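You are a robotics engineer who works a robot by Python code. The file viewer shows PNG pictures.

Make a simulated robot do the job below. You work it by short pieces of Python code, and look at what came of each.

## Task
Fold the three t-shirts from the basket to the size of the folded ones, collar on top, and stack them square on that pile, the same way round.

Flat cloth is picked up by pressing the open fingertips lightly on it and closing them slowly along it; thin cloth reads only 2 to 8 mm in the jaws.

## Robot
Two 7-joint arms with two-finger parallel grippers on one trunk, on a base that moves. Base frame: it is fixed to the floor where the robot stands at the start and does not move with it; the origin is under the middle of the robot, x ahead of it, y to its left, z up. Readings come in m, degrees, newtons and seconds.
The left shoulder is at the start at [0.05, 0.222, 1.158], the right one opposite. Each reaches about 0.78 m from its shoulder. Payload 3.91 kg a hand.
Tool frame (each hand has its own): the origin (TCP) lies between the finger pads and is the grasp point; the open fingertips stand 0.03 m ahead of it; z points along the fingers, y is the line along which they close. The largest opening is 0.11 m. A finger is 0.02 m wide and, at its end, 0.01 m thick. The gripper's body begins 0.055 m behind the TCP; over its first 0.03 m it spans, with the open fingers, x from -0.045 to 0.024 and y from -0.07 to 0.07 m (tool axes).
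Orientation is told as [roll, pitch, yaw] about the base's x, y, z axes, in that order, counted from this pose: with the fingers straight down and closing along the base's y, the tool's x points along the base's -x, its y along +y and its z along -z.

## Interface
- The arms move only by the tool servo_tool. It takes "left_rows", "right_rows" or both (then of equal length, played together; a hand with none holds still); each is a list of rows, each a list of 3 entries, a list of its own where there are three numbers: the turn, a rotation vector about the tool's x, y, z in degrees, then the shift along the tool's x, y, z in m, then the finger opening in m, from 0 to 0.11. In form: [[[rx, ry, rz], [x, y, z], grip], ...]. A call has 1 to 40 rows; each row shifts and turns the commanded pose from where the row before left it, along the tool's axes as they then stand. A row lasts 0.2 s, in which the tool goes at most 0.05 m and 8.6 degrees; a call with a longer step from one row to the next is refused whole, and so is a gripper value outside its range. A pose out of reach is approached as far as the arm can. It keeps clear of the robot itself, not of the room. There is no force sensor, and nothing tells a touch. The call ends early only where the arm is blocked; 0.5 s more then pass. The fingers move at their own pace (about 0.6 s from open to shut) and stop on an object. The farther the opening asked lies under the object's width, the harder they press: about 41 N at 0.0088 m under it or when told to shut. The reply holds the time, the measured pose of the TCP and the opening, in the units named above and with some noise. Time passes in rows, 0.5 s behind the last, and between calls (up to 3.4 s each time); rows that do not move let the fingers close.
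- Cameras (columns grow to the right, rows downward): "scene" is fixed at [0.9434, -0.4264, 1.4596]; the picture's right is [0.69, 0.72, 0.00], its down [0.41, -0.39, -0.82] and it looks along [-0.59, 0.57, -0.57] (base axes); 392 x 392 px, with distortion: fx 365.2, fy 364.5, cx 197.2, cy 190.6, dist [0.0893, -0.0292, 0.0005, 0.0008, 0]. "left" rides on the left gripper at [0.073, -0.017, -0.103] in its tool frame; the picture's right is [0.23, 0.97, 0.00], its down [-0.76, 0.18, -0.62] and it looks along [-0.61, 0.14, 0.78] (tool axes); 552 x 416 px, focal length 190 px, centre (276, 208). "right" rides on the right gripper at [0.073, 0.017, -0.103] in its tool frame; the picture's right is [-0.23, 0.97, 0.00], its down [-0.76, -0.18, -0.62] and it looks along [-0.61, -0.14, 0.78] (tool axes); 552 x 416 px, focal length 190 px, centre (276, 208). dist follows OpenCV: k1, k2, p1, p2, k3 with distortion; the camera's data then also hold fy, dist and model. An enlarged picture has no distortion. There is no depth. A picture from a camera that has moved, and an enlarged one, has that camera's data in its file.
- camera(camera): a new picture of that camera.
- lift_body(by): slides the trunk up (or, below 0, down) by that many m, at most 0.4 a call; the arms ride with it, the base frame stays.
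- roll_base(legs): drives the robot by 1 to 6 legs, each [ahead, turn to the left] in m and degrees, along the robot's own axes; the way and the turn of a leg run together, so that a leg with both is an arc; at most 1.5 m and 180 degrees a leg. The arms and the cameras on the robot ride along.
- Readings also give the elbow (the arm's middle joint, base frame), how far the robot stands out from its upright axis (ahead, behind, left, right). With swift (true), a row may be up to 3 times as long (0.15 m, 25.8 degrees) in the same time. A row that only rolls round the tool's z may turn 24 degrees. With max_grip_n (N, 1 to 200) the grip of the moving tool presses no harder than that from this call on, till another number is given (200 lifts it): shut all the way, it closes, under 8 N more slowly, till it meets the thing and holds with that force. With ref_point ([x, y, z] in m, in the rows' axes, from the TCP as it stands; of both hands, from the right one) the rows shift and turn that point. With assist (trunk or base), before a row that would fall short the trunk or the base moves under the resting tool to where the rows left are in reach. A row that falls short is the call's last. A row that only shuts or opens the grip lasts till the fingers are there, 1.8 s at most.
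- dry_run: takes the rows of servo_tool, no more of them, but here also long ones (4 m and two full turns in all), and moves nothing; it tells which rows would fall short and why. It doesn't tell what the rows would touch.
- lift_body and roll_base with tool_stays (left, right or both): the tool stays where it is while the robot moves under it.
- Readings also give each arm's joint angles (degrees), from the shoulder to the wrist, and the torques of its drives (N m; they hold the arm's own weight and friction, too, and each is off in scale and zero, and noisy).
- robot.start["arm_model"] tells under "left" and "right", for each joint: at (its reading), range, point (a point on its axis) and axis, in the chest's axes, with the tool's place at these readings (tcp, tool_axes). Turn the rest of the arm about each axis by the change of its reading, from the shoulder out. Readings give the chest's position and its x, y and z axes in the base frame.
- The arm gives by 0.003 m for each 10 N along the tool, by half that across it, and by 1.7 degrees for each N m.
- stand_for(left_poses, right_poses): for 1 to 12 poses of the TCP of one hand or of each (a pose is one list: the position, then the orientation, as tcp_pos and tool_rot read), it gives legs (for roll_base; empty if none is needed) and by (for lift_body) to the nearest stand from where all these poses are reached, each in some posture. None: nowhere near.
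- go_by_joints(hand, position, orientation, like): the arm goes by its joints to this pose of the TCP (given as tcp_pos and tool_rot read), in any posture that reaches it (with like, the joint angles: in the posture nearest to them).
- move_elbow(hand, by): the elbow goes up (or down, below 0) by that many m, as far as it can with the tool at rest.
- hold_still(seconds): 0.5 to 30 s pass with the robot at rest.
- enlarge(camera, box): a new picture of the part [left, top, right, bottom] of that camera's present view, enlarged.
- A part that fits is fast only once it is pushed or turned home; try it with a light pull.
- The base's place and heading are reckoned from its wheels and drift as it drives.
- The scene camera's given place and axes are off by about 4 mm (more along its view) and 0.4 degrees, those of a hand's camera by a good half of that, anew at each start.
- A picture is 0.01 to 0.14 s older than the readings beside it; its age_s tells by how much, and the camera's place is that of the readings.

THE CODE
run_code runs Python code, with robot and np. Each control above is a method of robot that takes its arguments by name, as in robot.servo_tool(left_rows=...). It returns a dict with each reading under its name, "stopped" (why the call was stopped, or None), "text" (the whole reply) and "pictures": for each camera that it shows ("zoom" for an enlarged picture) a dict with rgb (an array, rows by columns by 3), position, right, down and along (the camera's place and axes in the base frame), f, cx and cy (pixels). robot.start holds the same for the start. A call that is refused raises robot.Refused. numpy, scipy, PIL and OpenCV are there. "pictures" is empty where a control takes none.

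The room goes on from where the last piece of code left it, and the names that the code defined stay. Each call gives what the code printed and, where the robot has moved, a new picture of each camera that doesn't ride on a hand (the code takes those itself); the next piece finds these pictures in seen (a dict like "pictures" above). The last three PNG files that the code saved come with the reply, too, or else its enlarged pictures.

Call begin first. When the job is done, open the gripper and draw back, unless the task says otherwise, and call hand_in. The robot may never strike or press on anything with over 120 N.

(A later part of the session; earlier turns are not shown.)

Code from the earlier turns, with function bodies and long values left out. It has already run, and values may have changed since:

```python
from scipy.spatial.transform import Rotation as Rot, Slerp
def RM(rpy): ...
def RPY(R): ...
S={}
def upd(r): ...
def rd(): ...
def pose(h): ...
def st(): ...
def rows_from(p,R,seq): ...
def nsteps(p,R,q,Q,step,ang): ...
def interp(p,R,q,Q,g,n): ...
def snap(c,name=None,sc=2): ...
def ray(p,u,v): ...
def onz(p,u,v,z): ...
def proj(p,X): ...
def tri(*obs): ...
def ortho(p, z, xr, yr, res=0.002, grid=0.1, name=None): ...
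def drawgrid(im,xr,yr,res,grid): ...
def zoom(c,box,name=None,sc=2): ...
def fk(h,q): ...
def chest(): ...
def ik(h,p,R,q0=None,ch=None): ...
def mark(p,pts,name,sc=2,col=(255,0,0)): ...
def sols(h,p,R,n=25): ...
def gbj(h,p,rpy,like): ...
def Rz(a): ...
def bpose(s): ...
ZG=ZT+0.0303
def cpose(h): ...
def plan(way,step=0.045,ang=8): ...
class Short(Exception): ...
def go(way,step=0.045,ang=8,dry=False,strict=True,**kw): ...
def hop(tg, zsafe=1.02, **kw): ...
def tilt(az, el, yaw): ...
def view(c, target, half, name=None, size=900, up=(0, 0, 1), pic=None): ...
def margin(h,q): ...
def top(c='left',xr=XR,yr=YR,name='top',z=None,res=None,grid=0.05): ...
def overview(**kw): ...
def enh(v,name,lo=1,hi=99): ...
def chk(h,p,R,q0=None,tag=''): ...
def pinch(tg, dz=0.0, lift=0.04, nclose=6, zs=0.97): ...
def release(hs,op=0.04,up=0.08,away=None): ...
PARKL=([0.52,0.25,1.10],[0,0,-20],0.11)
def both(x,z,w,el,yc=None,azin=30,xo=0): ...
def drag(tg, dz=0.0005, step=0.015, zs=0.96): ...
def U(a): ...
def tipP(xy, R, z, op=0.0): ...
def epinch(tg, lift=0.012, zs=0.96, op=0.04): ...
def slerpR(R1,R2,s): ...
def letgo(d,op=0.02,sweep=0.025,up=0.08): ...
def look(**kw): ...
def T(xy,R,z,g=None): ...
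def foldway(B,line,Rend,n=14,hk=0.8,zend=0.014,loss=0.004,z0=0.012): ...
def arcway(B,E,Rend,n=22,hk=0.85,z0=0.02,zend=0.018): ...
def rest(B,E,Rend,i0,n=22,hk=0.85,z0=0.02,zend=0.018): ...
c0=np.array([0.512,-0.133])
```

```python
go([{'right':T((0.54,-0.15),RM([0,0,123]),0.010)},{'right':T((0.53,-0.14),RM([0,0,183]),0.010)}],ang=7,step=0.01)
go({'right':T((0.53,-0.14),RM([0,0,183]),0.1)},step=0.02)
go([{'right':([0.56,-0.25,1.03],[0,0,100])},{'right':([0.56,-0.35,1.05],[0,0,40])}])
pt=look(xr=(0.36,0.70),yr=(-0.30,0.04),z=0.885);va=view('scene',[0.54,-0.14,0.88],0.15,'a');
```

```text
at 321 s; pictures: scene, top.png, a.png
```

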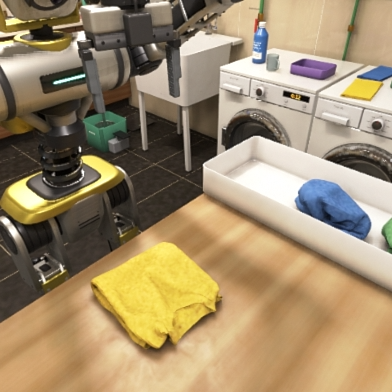

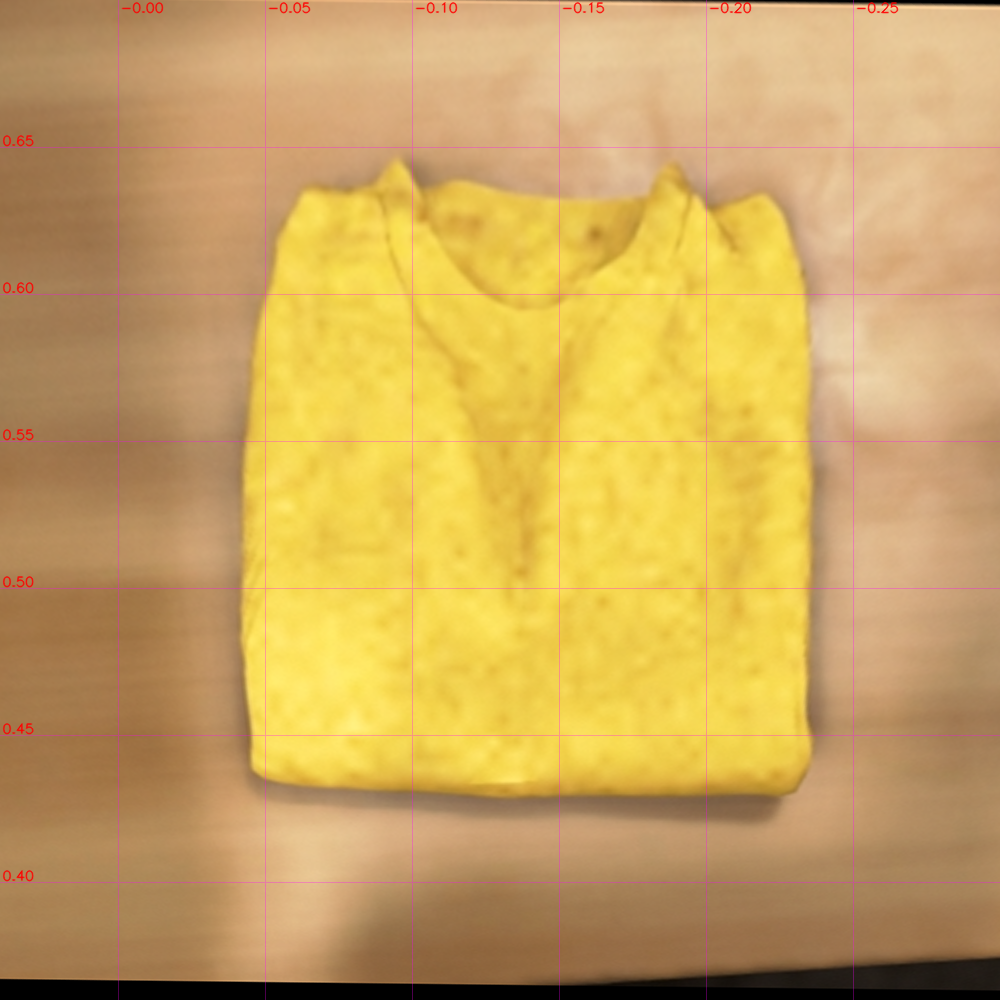

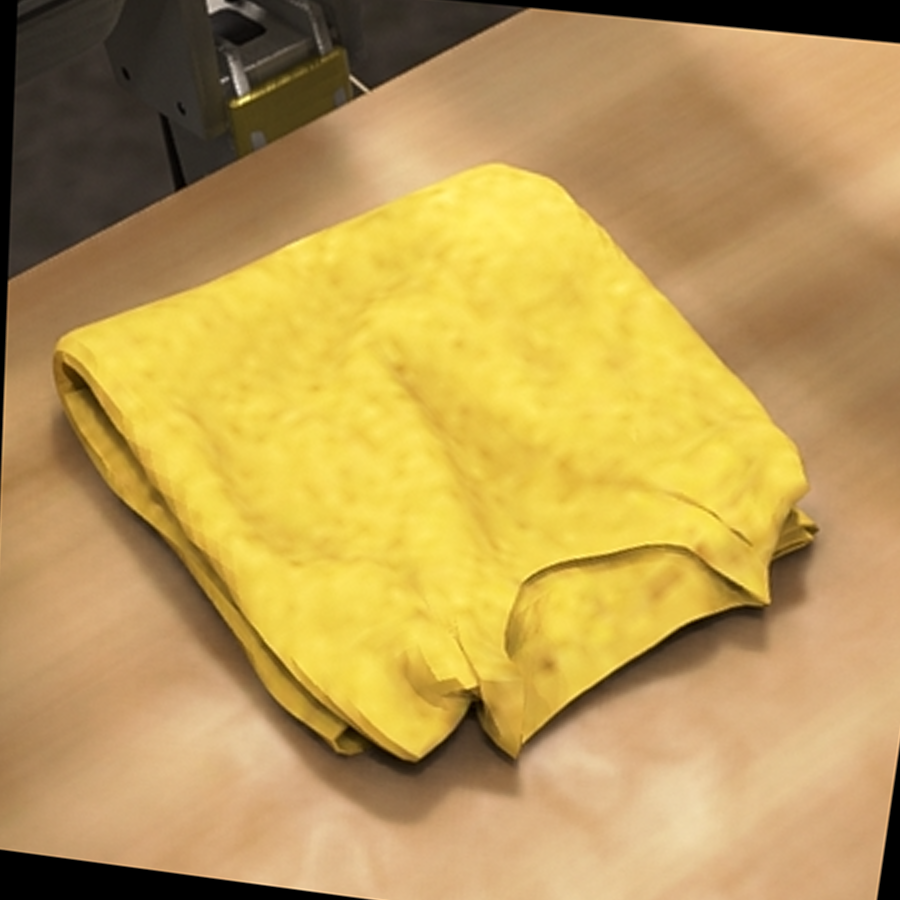

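```python
for n,u,v in[('hemL',815,532),('hemR',340,752),('botR',270,690),('botR2',180,555),('botR3',110,485)]: print(n,onz(va,u,v,0.866),onz(va,u,v,0.875))
print('shR',tri((va,415,760),(pt,*proj(pt,[0.633,-0.221,0.885]))),'collarR',tri((va,517,757),(pt,*proj(pt,[0.645,-0.188,0.885]))),'shL',tri((va,805,490),(pt,*proj(pt,[0.635,-0.064,0.885]))),'foldR',tri((va,58,352),(pt,*proj(pt,[0.432,-0.23,0.885]))))
RL=tilt(-90,25,0);RR=tilt(90,25,0)
hop({'left':T((0.58,-0.03),RL,0.05,0.05),'right':T((0.58,-0.25),RR,0.05,0.05)},zsafe=1.0)
zoom('left',[76,0,476,290],'left');zoom('right',[76,0,476,290],'right');st()
```

```text
hemL [ 0.6294 -0.0552  0.866 ] [ 0.6341 -0.0608  0.875 ]
hemR [ 0.61   -0.2311  0.866 ] [ 0.6151 -0.2341  0.875 ]
botR [ 0.5782 -0.2363  0.866 ] [ 0.5838 -0.2392  0.875 ]
botR2 [ 0.5159 -0.2317  0.866 ] [ 0.5224 -0.2346  0.875 ]
botR3 [ 0.4766 -0.2355  0.866 ] [ 0.4837 -0.2384  0.875 ]
shR (array([ 0.6344, -0.2207,  0.8828]), [2.7, 0.8]) collarR (array([ 0.6485, -0.1905,  0.8757]), [4.8, 1.3]) shL (array([ 0.6303, -0.0651,  0.8958]), [0.1, 0.1]) foldR (array([ 0.4323, -0.2284,  0.8887]), [2.4, 1.2])
t 323.4 base [0.1609, -0.1226, 3.5] chest [0.1627, -0.1202, 1.2389] stopped None
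  left [0.5814, -0.018, 0.9403] [-25.1, -0.2, -0.2] 0.05 J [79.2, 39.3, -100.1, 100.5, 93.5, -53.9, 53.1] elb [0.4264, 0.294, 1.1901]
  right [0.581, -0.2622, 0.9444] [25.3, 0.2, 0.0] 0.0502 J [90.2, 54.7, -114.4, 108.2, 100.3, -46.6, 48.5] elb [0.4289, -0.555, 1.2319]
at 323 s; pictures: scene, left.png, right.png
```

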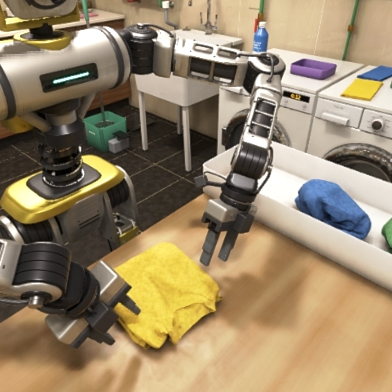

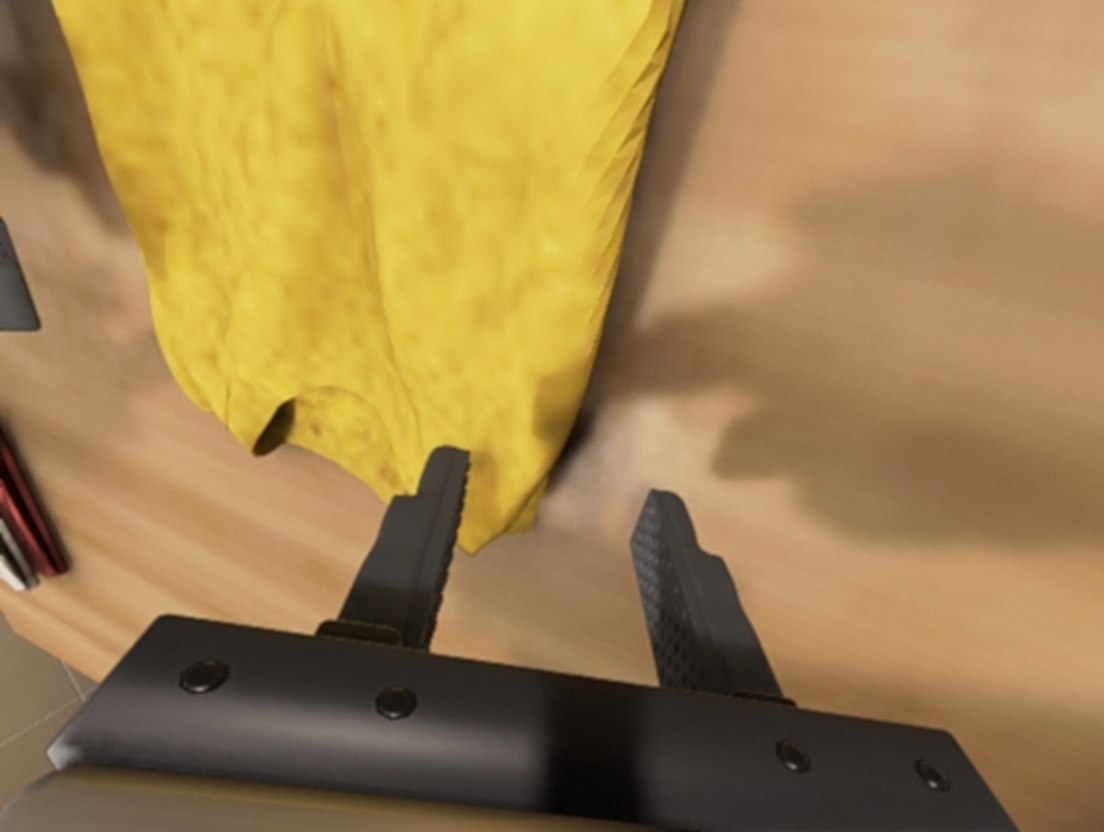

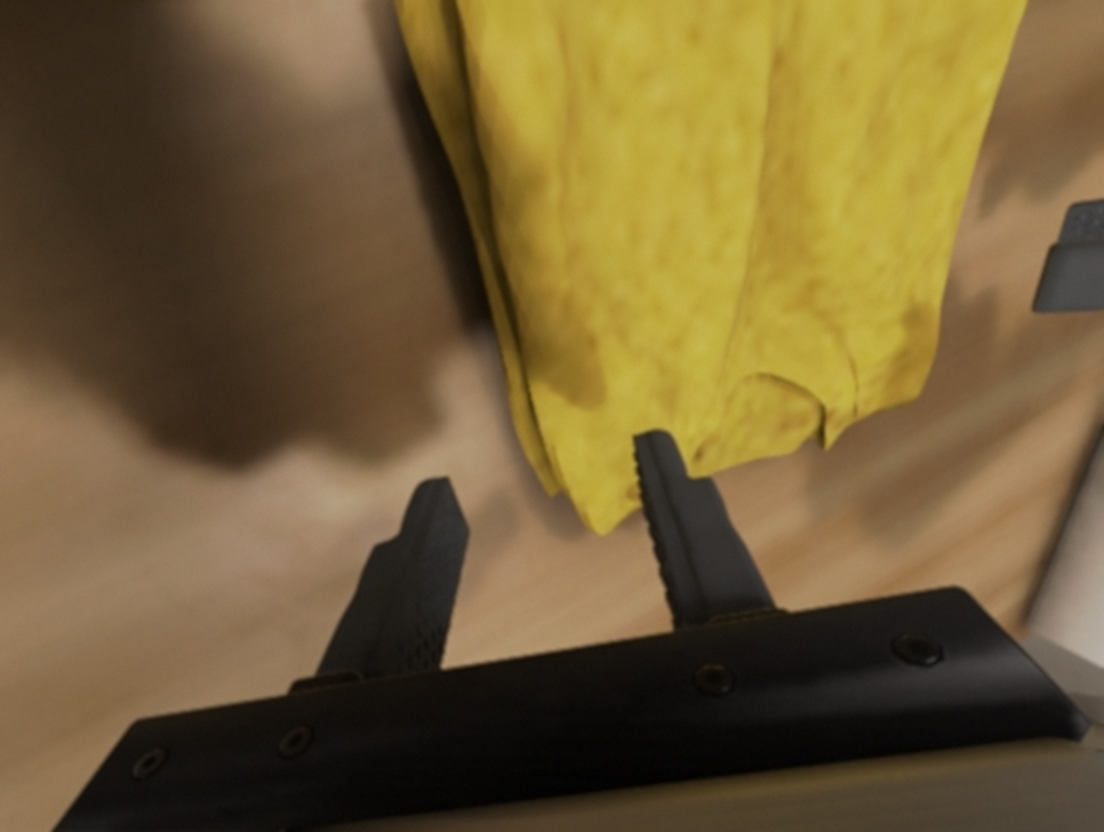

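```python
def scoop(tg,th=30,op=0.048,adv=0.028,n=8,press=-0.0005):
    # tg {hand:(edge xy, inward azimuth)}
    Rr={h:tilt(az,th,az+(90 if h=='left' else -90)) for h,(e,az) in tg.items()}
    c=np.cos(np.radians(th))
    def P(h,a,o,z=0):
        e,az=tg[h]; xy=np.array([*e,0])+U(az)*(a+o/2*c); return tipP(xy,Rr[h],press+z,o)
    go([{h:(P(h,-0.012,op,0.03),Rr[h],op) for h in tg},{**{h:(P(h,-0.012,op),) for h in tg},'step':0.012},{**{h:(None,) for h in tg},'n':1},
        {**{h:(P(h,0.004,op),) for h in tg},'n':3}]+
       [{h:(P(h,0.004+(adv-0.004)*i/n,op+(0.006-op)*i/n),None,op+(0.006-op)*i/n) for h in tg} for i in range(1,n+1)]+
       [{**{h:(None,None,0.0) for h in tg},'n':3}])
    print({h:S[h+'_grip_width'] for h in tg})
scoop({'left':((0.588,-0.052),-90),'right':((0.582,-0.235),90)})
view('scene',[0.56,-0.14,0.88],0.15,'a');zoom('left',[126,50,426,275],'left');zoom('right',[126,50,426,275],'right');
```

```text
{'left': 0.0072, 'right': 0.0086}
at 332 s; pictures: scene, a.png, left.png, right.png
```

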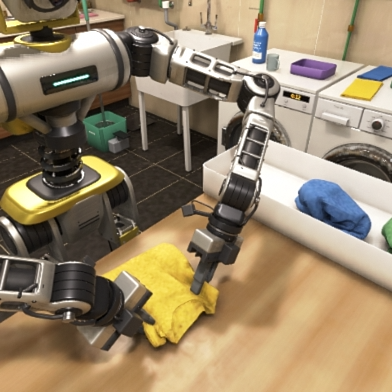

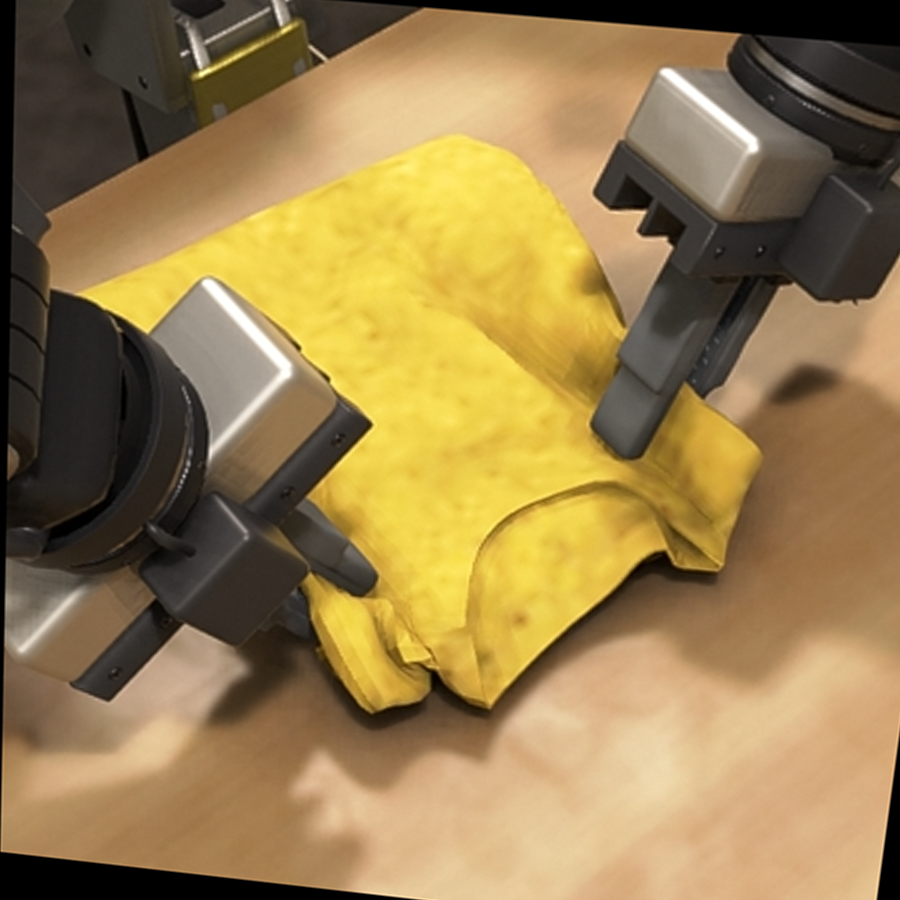

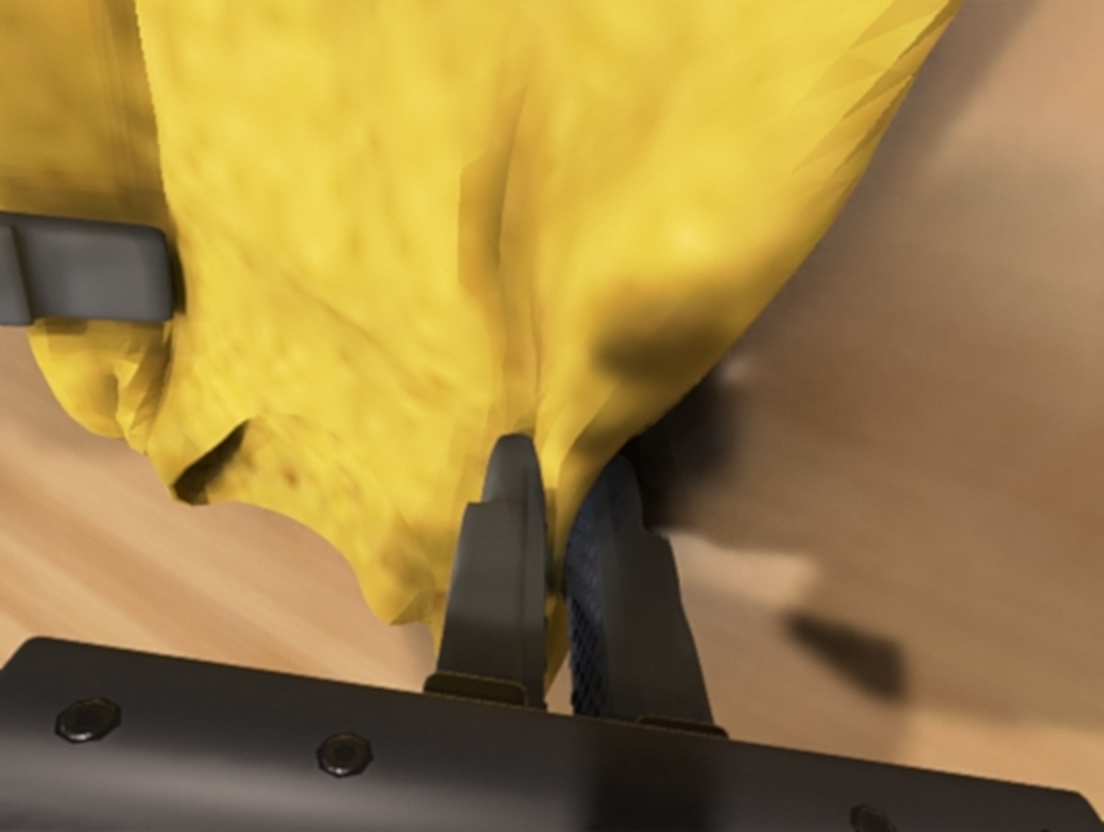

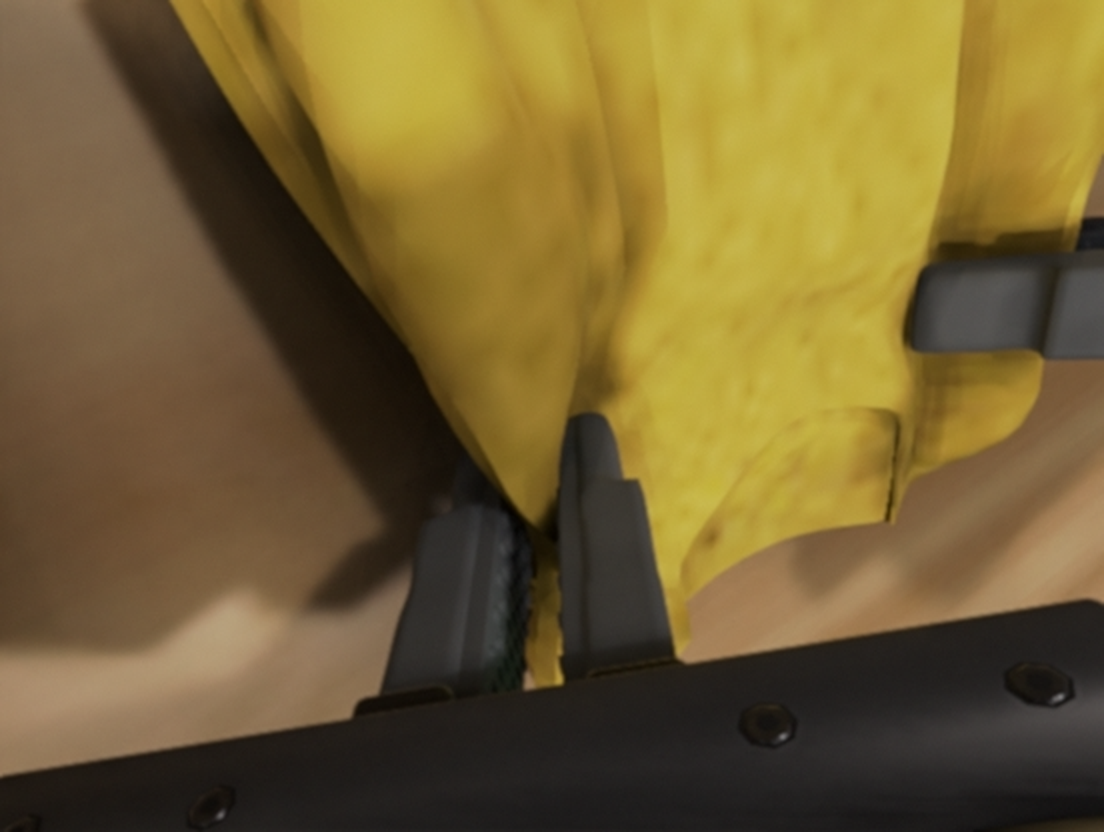

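```python
def tip(h): p,R=cpose(h); return p+0.03*R[:,2]
tl,tr=tip('left'),tip('right'); print(tl,tr)
def Ry(a): return Rot.from_euler('y',a,degrees=True).as_matrix()
def carry(c,z,az,w,th,roll):
    # c: centre between fingertips, z: fingertip height, az: collar direction, roll: 0 flat, 90 hanging
    d={}
    for h,s in(('left',1),('right',-1)):
        R=Rz(az)@Ry(-roll)@tilt(-90*s,th,0); t=np.array([c[0],c[1],z])+U(az+90)*s*w/2
        d[h]=(t-0.03*R[:,2],R)
    return d
c=(tl+tr)/2; WW=np.linalg.norm(tl-tr); print(c,WW)
go([carry(c,0.90,2,WW+0.004,50,5),carry(c+[-0.01,0,0],0.96,2,WW+0.01,70,25)],step=0.015,ang=6)
view('scene',[0.54,-0.14,0.92],0.15,'a');zoom('left',[76,0,476,290],'left');zoom('right',[76,0,476,290],'right');st()
```

```text
[ 0.588  -0.0826  0.8663] [ 0.582  -0.2044  0.8663]
[ 0.585  -0.1435  0.8663] 0.12195153662267856
t 334.7 base [0.1609, -0.1226, 3.5] chest [0.1623, -0.1185, 1.2366] stopped None
  left [0.5677, -0.051, 0.97] [-70.0, -24.9, 2.2] 0.007 J [41.1, 48.2, -67.8, 103.0, 126.0, -32.0, -13.7] elb [0.3321, 0.3213, 1.084]
  right [0.5728, -0.2352, 0.9695] [69.8, -25.1, 1.9] 0.0079 J [43.1, 64.2, -72.7, 103.8, 150.0, -36.3, -35.3] elb [0.3456, -0.5904, 1.1321]
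at 335 s; pictures: scene, a.png, left.png, right.png
```

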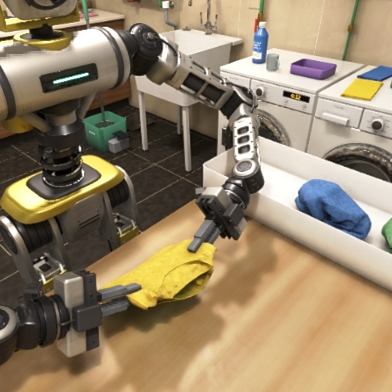

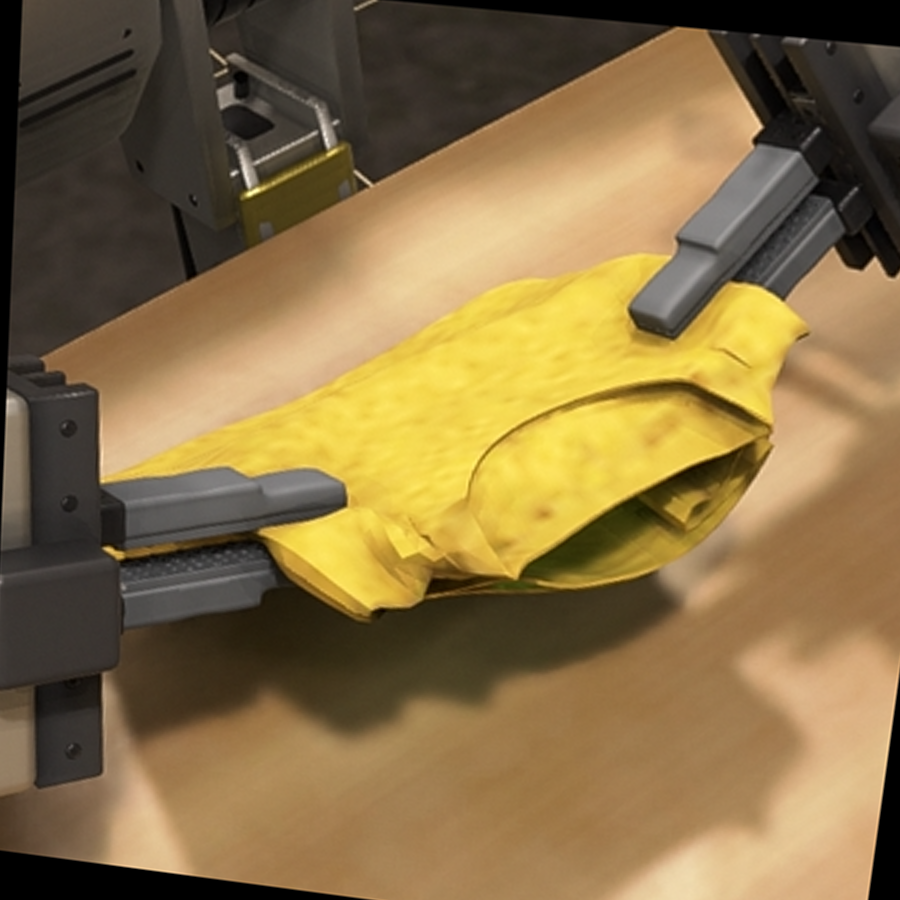

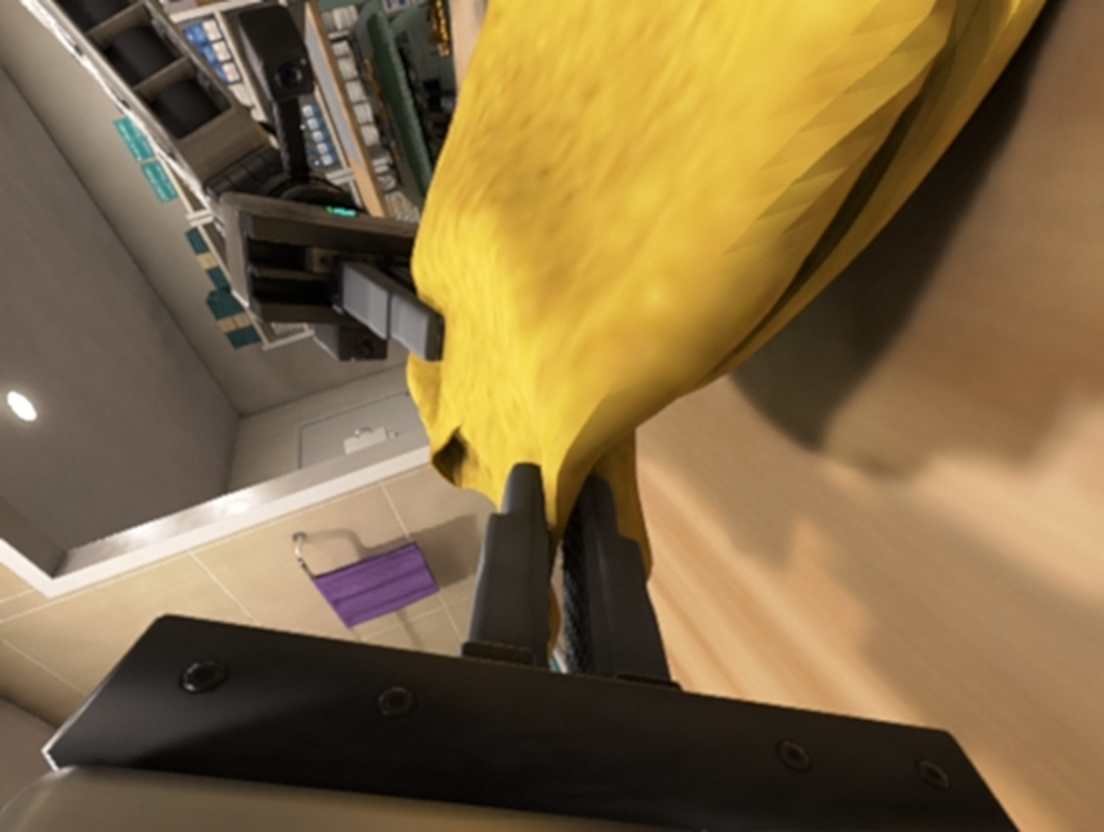

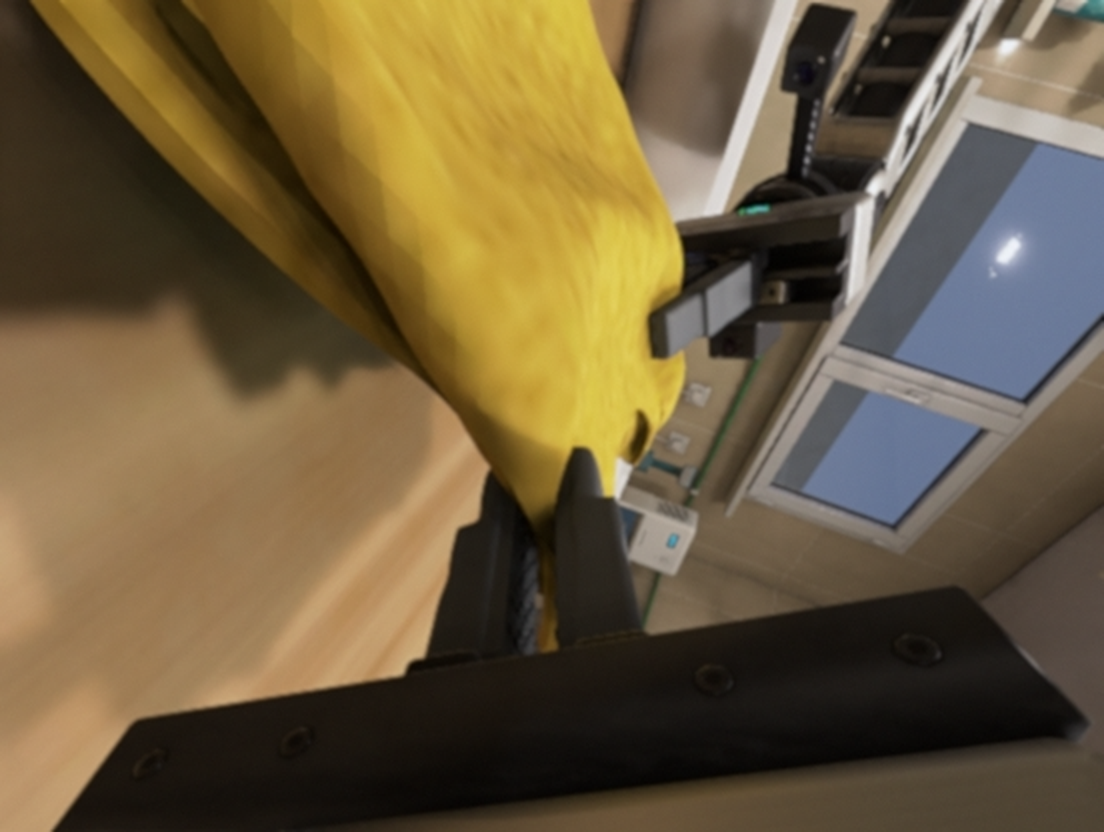

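```python
WC=WW+0.012
go([carry([0.57,-0.12],1.04,3,WC,70,45),carry([0.60,-0.05],1.10,3,WC,70,55)],step=0.02,ang=6); st()
view('scene',[0.58,-0.05,1.03],0.17,'a')
def chs(x,y,hd,z): return (np.array([x,y,z]),Rz(hd))
for z in(1.238,1.17):
  for nm,w in(('start',carry([0.70,-0.555],1.10,5.5,WC,70,55)),('end',carry([0.835,-0.543],0.925,5.5,WC,60,0))):
    for h in w:
        q,e=ik(h,*w[h],ch=chs(0.39,-0.825,4,z)); print(z,nm,h,q.round(),round(e,1))
```

```text
t 337.2 base [0.1609, -0.1226, 3.5] chest [0.163, -0.1191, 1.2365] stopped None
  left [0.5881, 0.0436, 1.106] [-69.7, -54.7, 2.6] 0.007 J [38.0, 64.2, -45.8, 112.6, 136.0, -37.6, -35.3] elb [0.281, 0.3694, 1.1339]
  right [0.596, -0.1469, 1.1072] [70.5, -55.1, 2.6] 0.0078 J [58.1, 57.5, -70.9, 117.2, 126.0, -19.5, -22.6] elb [0.3928, -0.5681, 1.1477]
1.238 start left [-38.  59.  42. 108. 143. -77. -47.] 0.0
1.238 start right [  92.   17. -112.  124.  161.   33.  -40.] 0.0
1.238 end left [ 47.  57. -58.  56. 135. -85. -17.] 0.0
1.238 end right [ 66.   7. -93.  66. 127. -31.  22.] 0.0
1.17 start left [-26.  57.  48. 111. 141. -83. -30.] 0.0
1.17 start right [ 115.   13. -117.  127.  161.   34.  -17.] 0.0
1.17 end left [ 49.  62. -52.  65. 134. -87.  -7.] 0.0
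1.17 end right [ 75.  10. -94.  74. 125. -31.  34.] 0.0
at 337 s; pictures: scene, a.png
```

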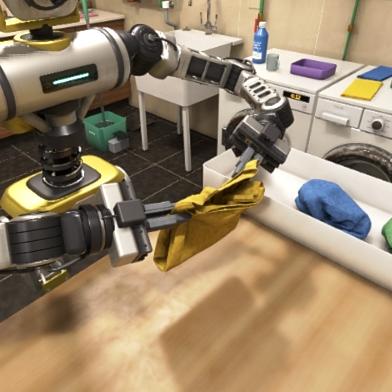

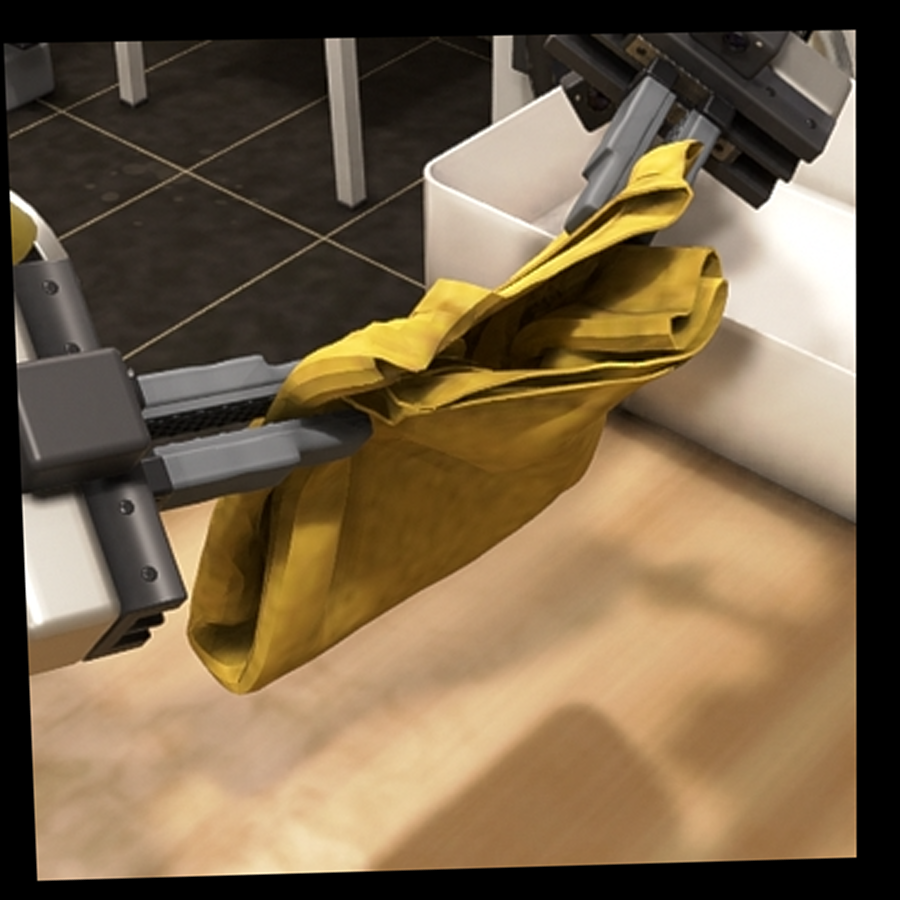

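```python
zoom('left',[76,0,476,290],'left');zoom('right',[76,0,476,290],'right');view('scene',[0.60,0.01,1.09],0.08,'a');
```

```text
at 338 s; pictures: left.png, right.png, a.png
```

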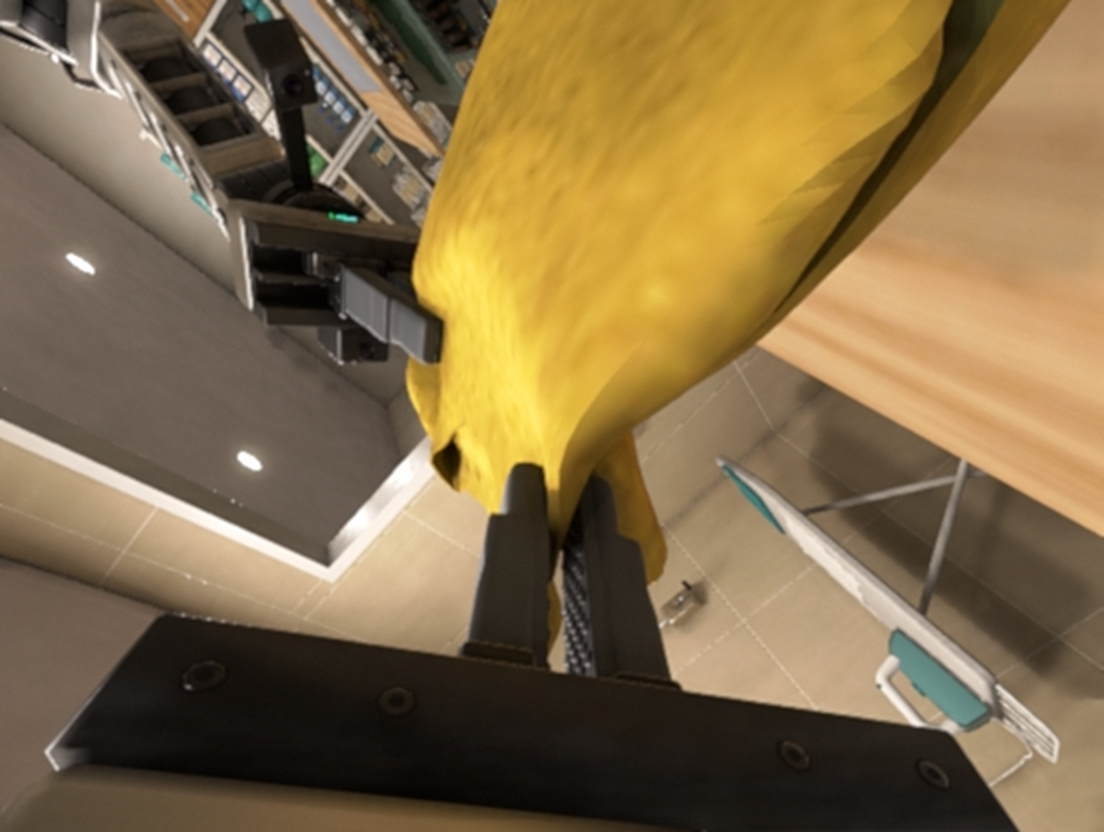

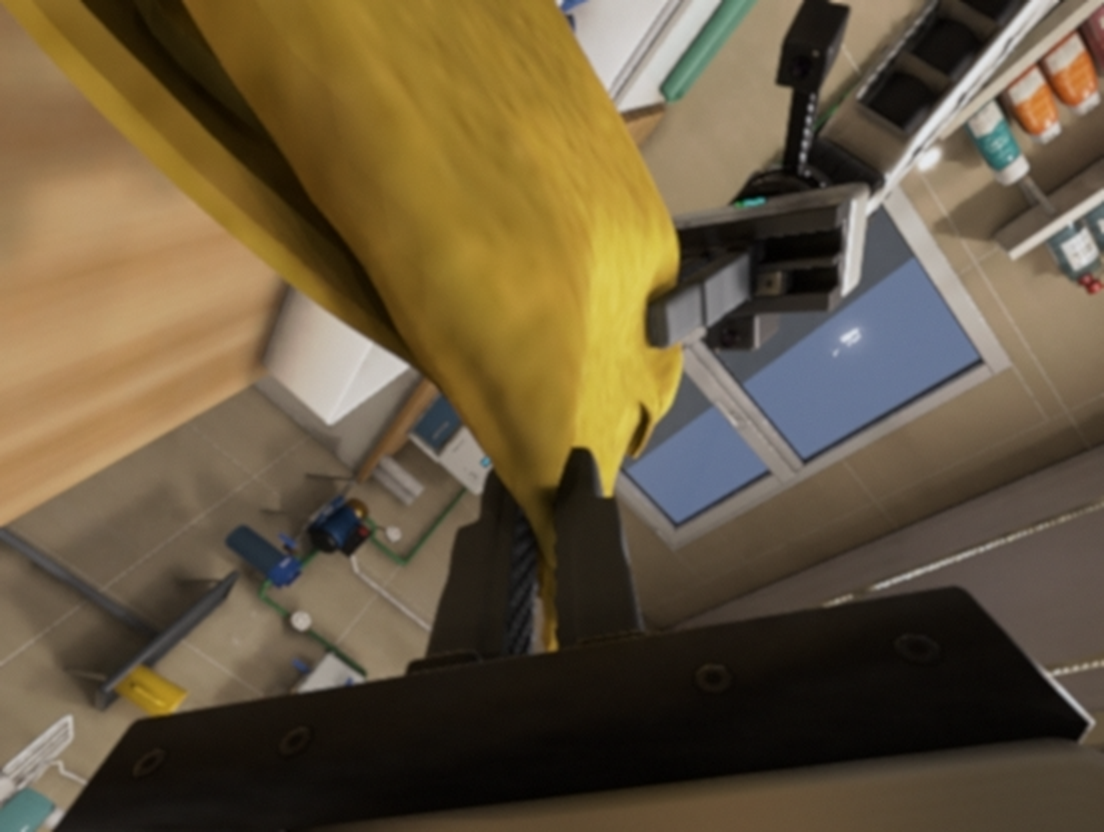

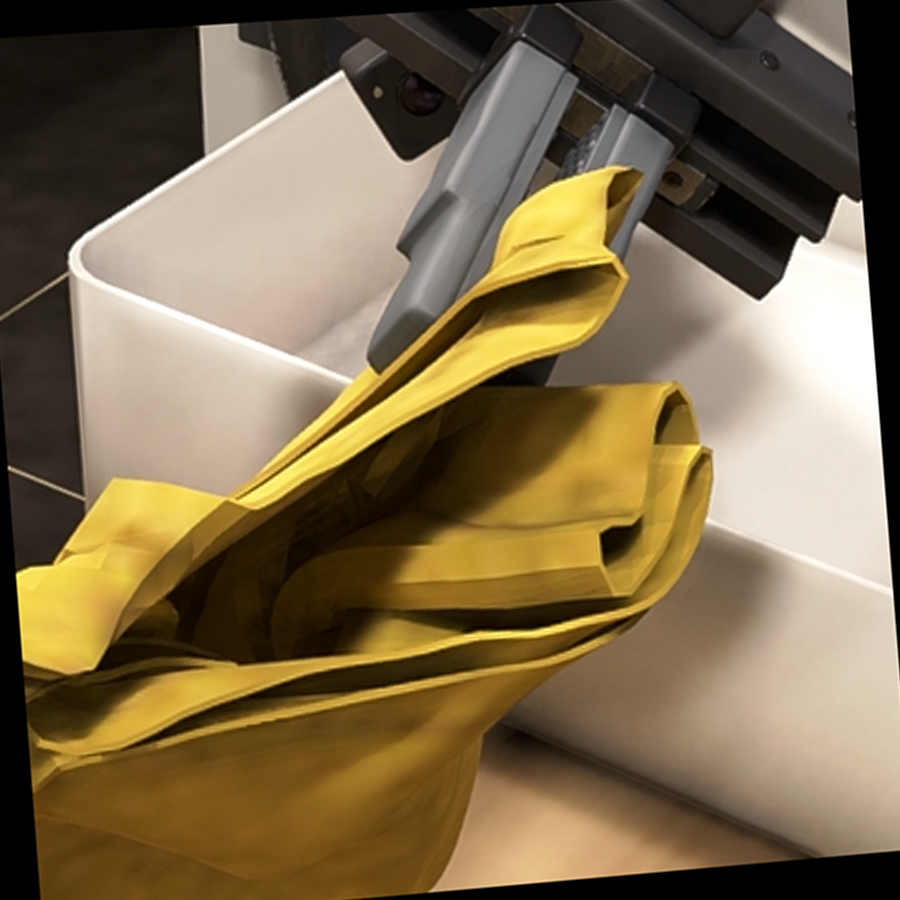

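```python
print(S['stands out'])
r=upd(robot.roll_base(legs=[[-0.18,0],[0,-73.5],[0.745,0]])); print(r['stopped']); st()
zoom('left',[0,0,552,290],'left');zoom('right',[0,0,552,290],'right');
```

```text
[0.476, 0.293, 0.556, 0.53]
None
t 346.0 base [0.238, -0.8402, -70.7] chest [0.2427, -0.8417, 1.2359] stopped None
  left [0.5151, -1.2065, 1.1051] [-69.8, -54.8, -71.4] 0.0066 J [38.0, 64.2, -45.7, 112.5, 135.9, -37.6, -35.3] elb [0.7427, -0.8219, 1.1331]
  right [0.3341, -1.266, 1.1066] [70.6, -55.0, -71.5] 0.0074 J [57.8, 57.4, -70.5, 117.0, 126.2, -19.8, -23.1] elb [-0.1243, -1.1841, 1.147]
at 347 s; pictures: scene, left.png, right.png
```

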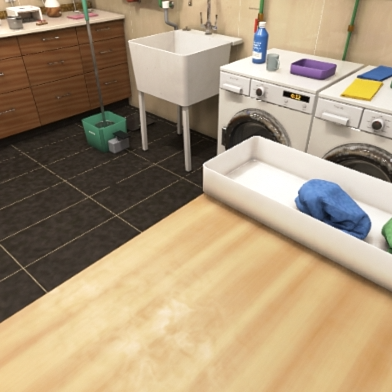

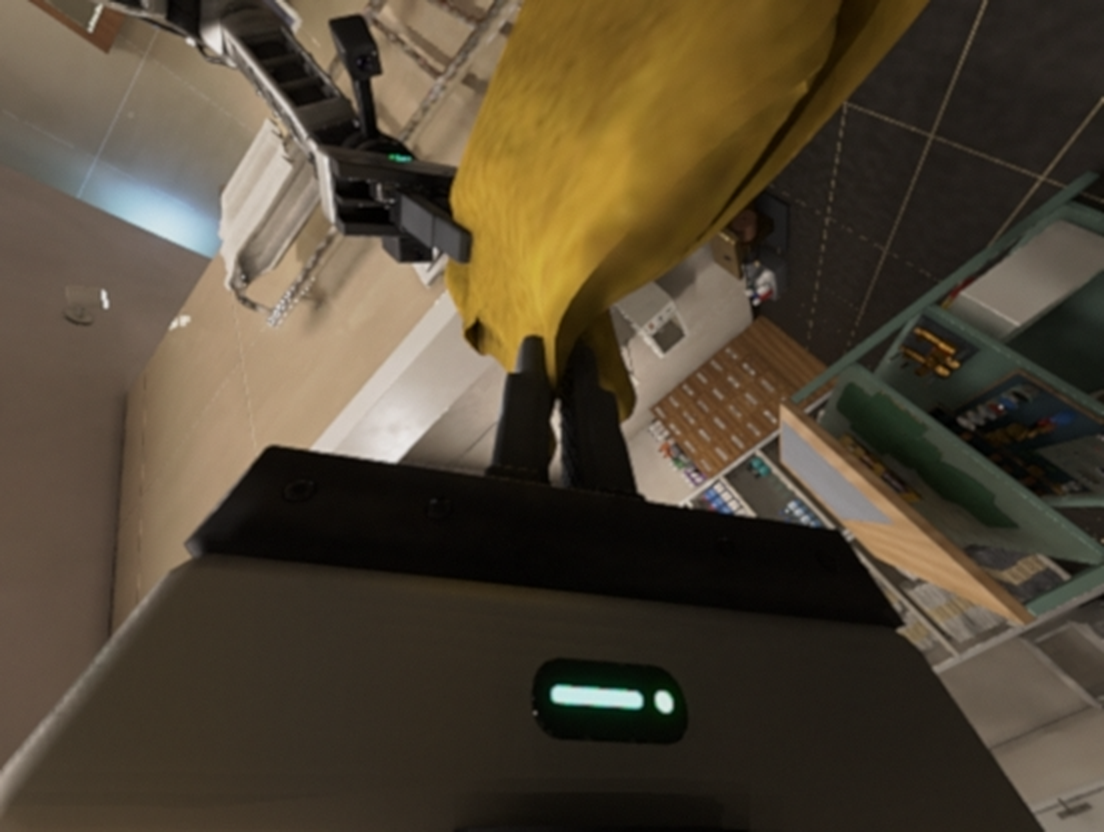

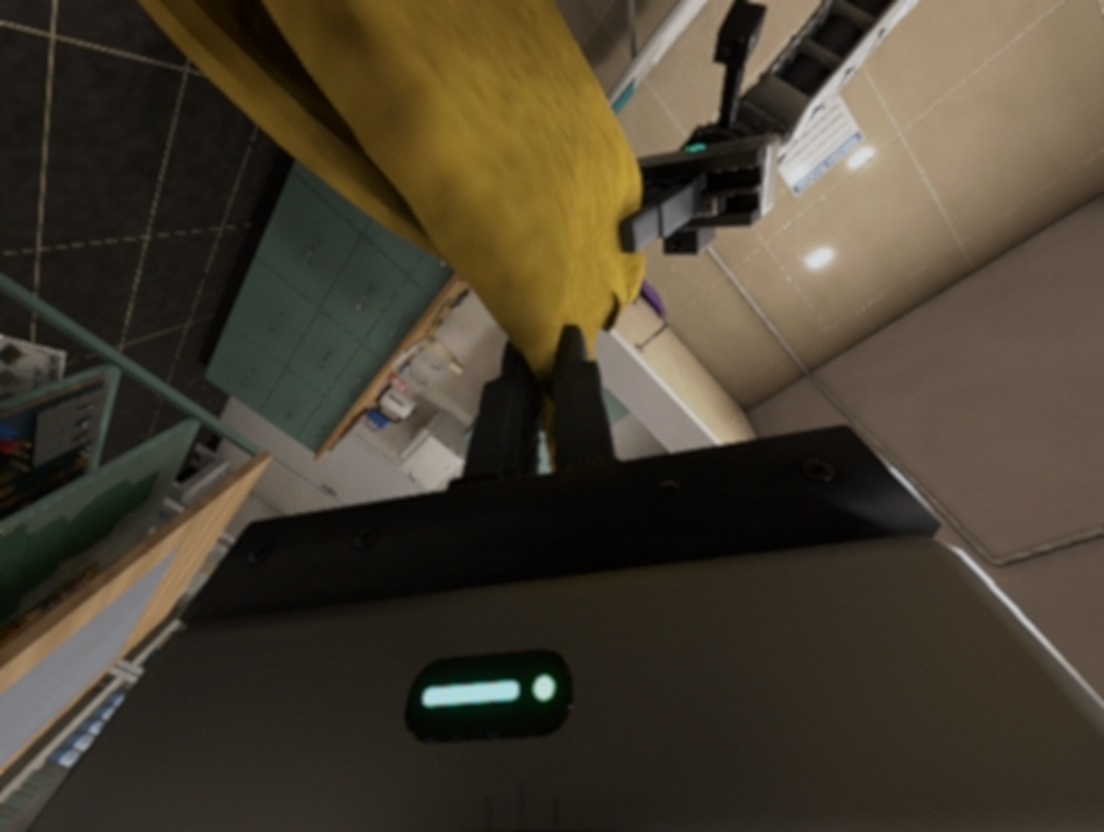

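```python
pl=snap('left')
def ony(p,u,v,y):
    d=ray(p,u,v); return p['position']+d*(y-p['position'][1])/d[1]
print(pl['position'])
for n,u,v in[('wall end a',320,440),('wall end b',440,300),('rack1',272,320),('rack2',400,140),('rack3',500,10),('white',240,160)]: print(n,ray(pl,u/2,v/2),ony(pl,u/2,v/2,-1.47))
upd(robot.move_elbow(hand='right',by=-0.08)); st(); print(S['stands out'])
```

```text
[ 0.5726 -1.096   1.0758]
wall end a [-0.5985 -0.4944  0.6303] [ 0.1199 -1.47    1.5526]
wall end b [-0.747  -0.6149  0.2528] [ 0.1182 -1.47    1.2295]
rack1 [-0.7896 -0.3672  0.4917] [-0.2317 -1.47    1.5766]
rack2 [-0.9059 -0.4196  0.0575] [-0.2349 -1.47    1.127 ]
rack3 [-0.88   -0.4164 -0.2283] [-0.2178 -1.47    0.8707]
white [-0.9291 -0.2418  0.2799] [-0.8644 -1.47    1.5088]
t 348.4 base [0.2379, -0.8397, -70.7] chest [0.2424, -0.8409, 1.2375] stopped None
  left [0.5145, -1.206, 1.1054] [-69.8, -54.8, -71.3] 0.0066 J [38.0, 64.1, -45.8, 112.6, 135.7, -37.5, -35.2] elb [0.7427, -0.8219, 1.1331]
  right [0.3361, -1.2655, 1.1063] [70.5, -55.0, -71.3] 0.0074 J [34.7, 47.5, -41.1, 116.9, 102.3, -35.9, -7.8] elb [-0.107, -1.156, 1.0716]
[0.477, 0.293, 0.556, 0.506]
at 349 s; pictures: scene
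```

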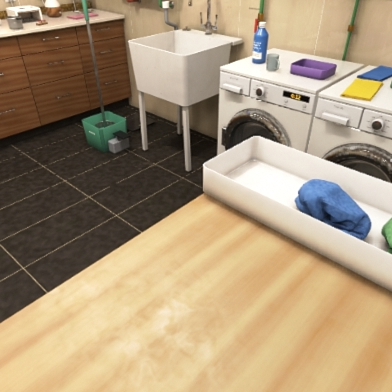

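```python
r=upd(robot.roll_base(legs=[[0,74.7],[0.10,0]])); print(r['stopped']); st()
pl=zoom('left',[0,0,552,290],'left');pr=zoom('right',[0,0,552,290],'right');
```

```text
None
t 353.3 base [0.3378, -0.8276, 5.0] chest [0.341, -0.8322, 1.2367] stopped None
  left [0.7618, -0.6582, 1.1043] [-69.9, -54.8, 4.2] 0.0065 J [37.9, 64.1, -45.7, 112.5, 135.8, -37.6, -35.4] elb [0.446, -0.341, 1.1333]
  right [0.7754, -0.8482, 1.1074] [70.4, -55.0, 4.2] 0.0072 J [34.9, 47.8, -41.3, 117.1, 102.0, -35.6, -7.3] elb [0.5591, -1.2472, 1.0739]
at 354 s; pictures: scene, left.png, right.png
```

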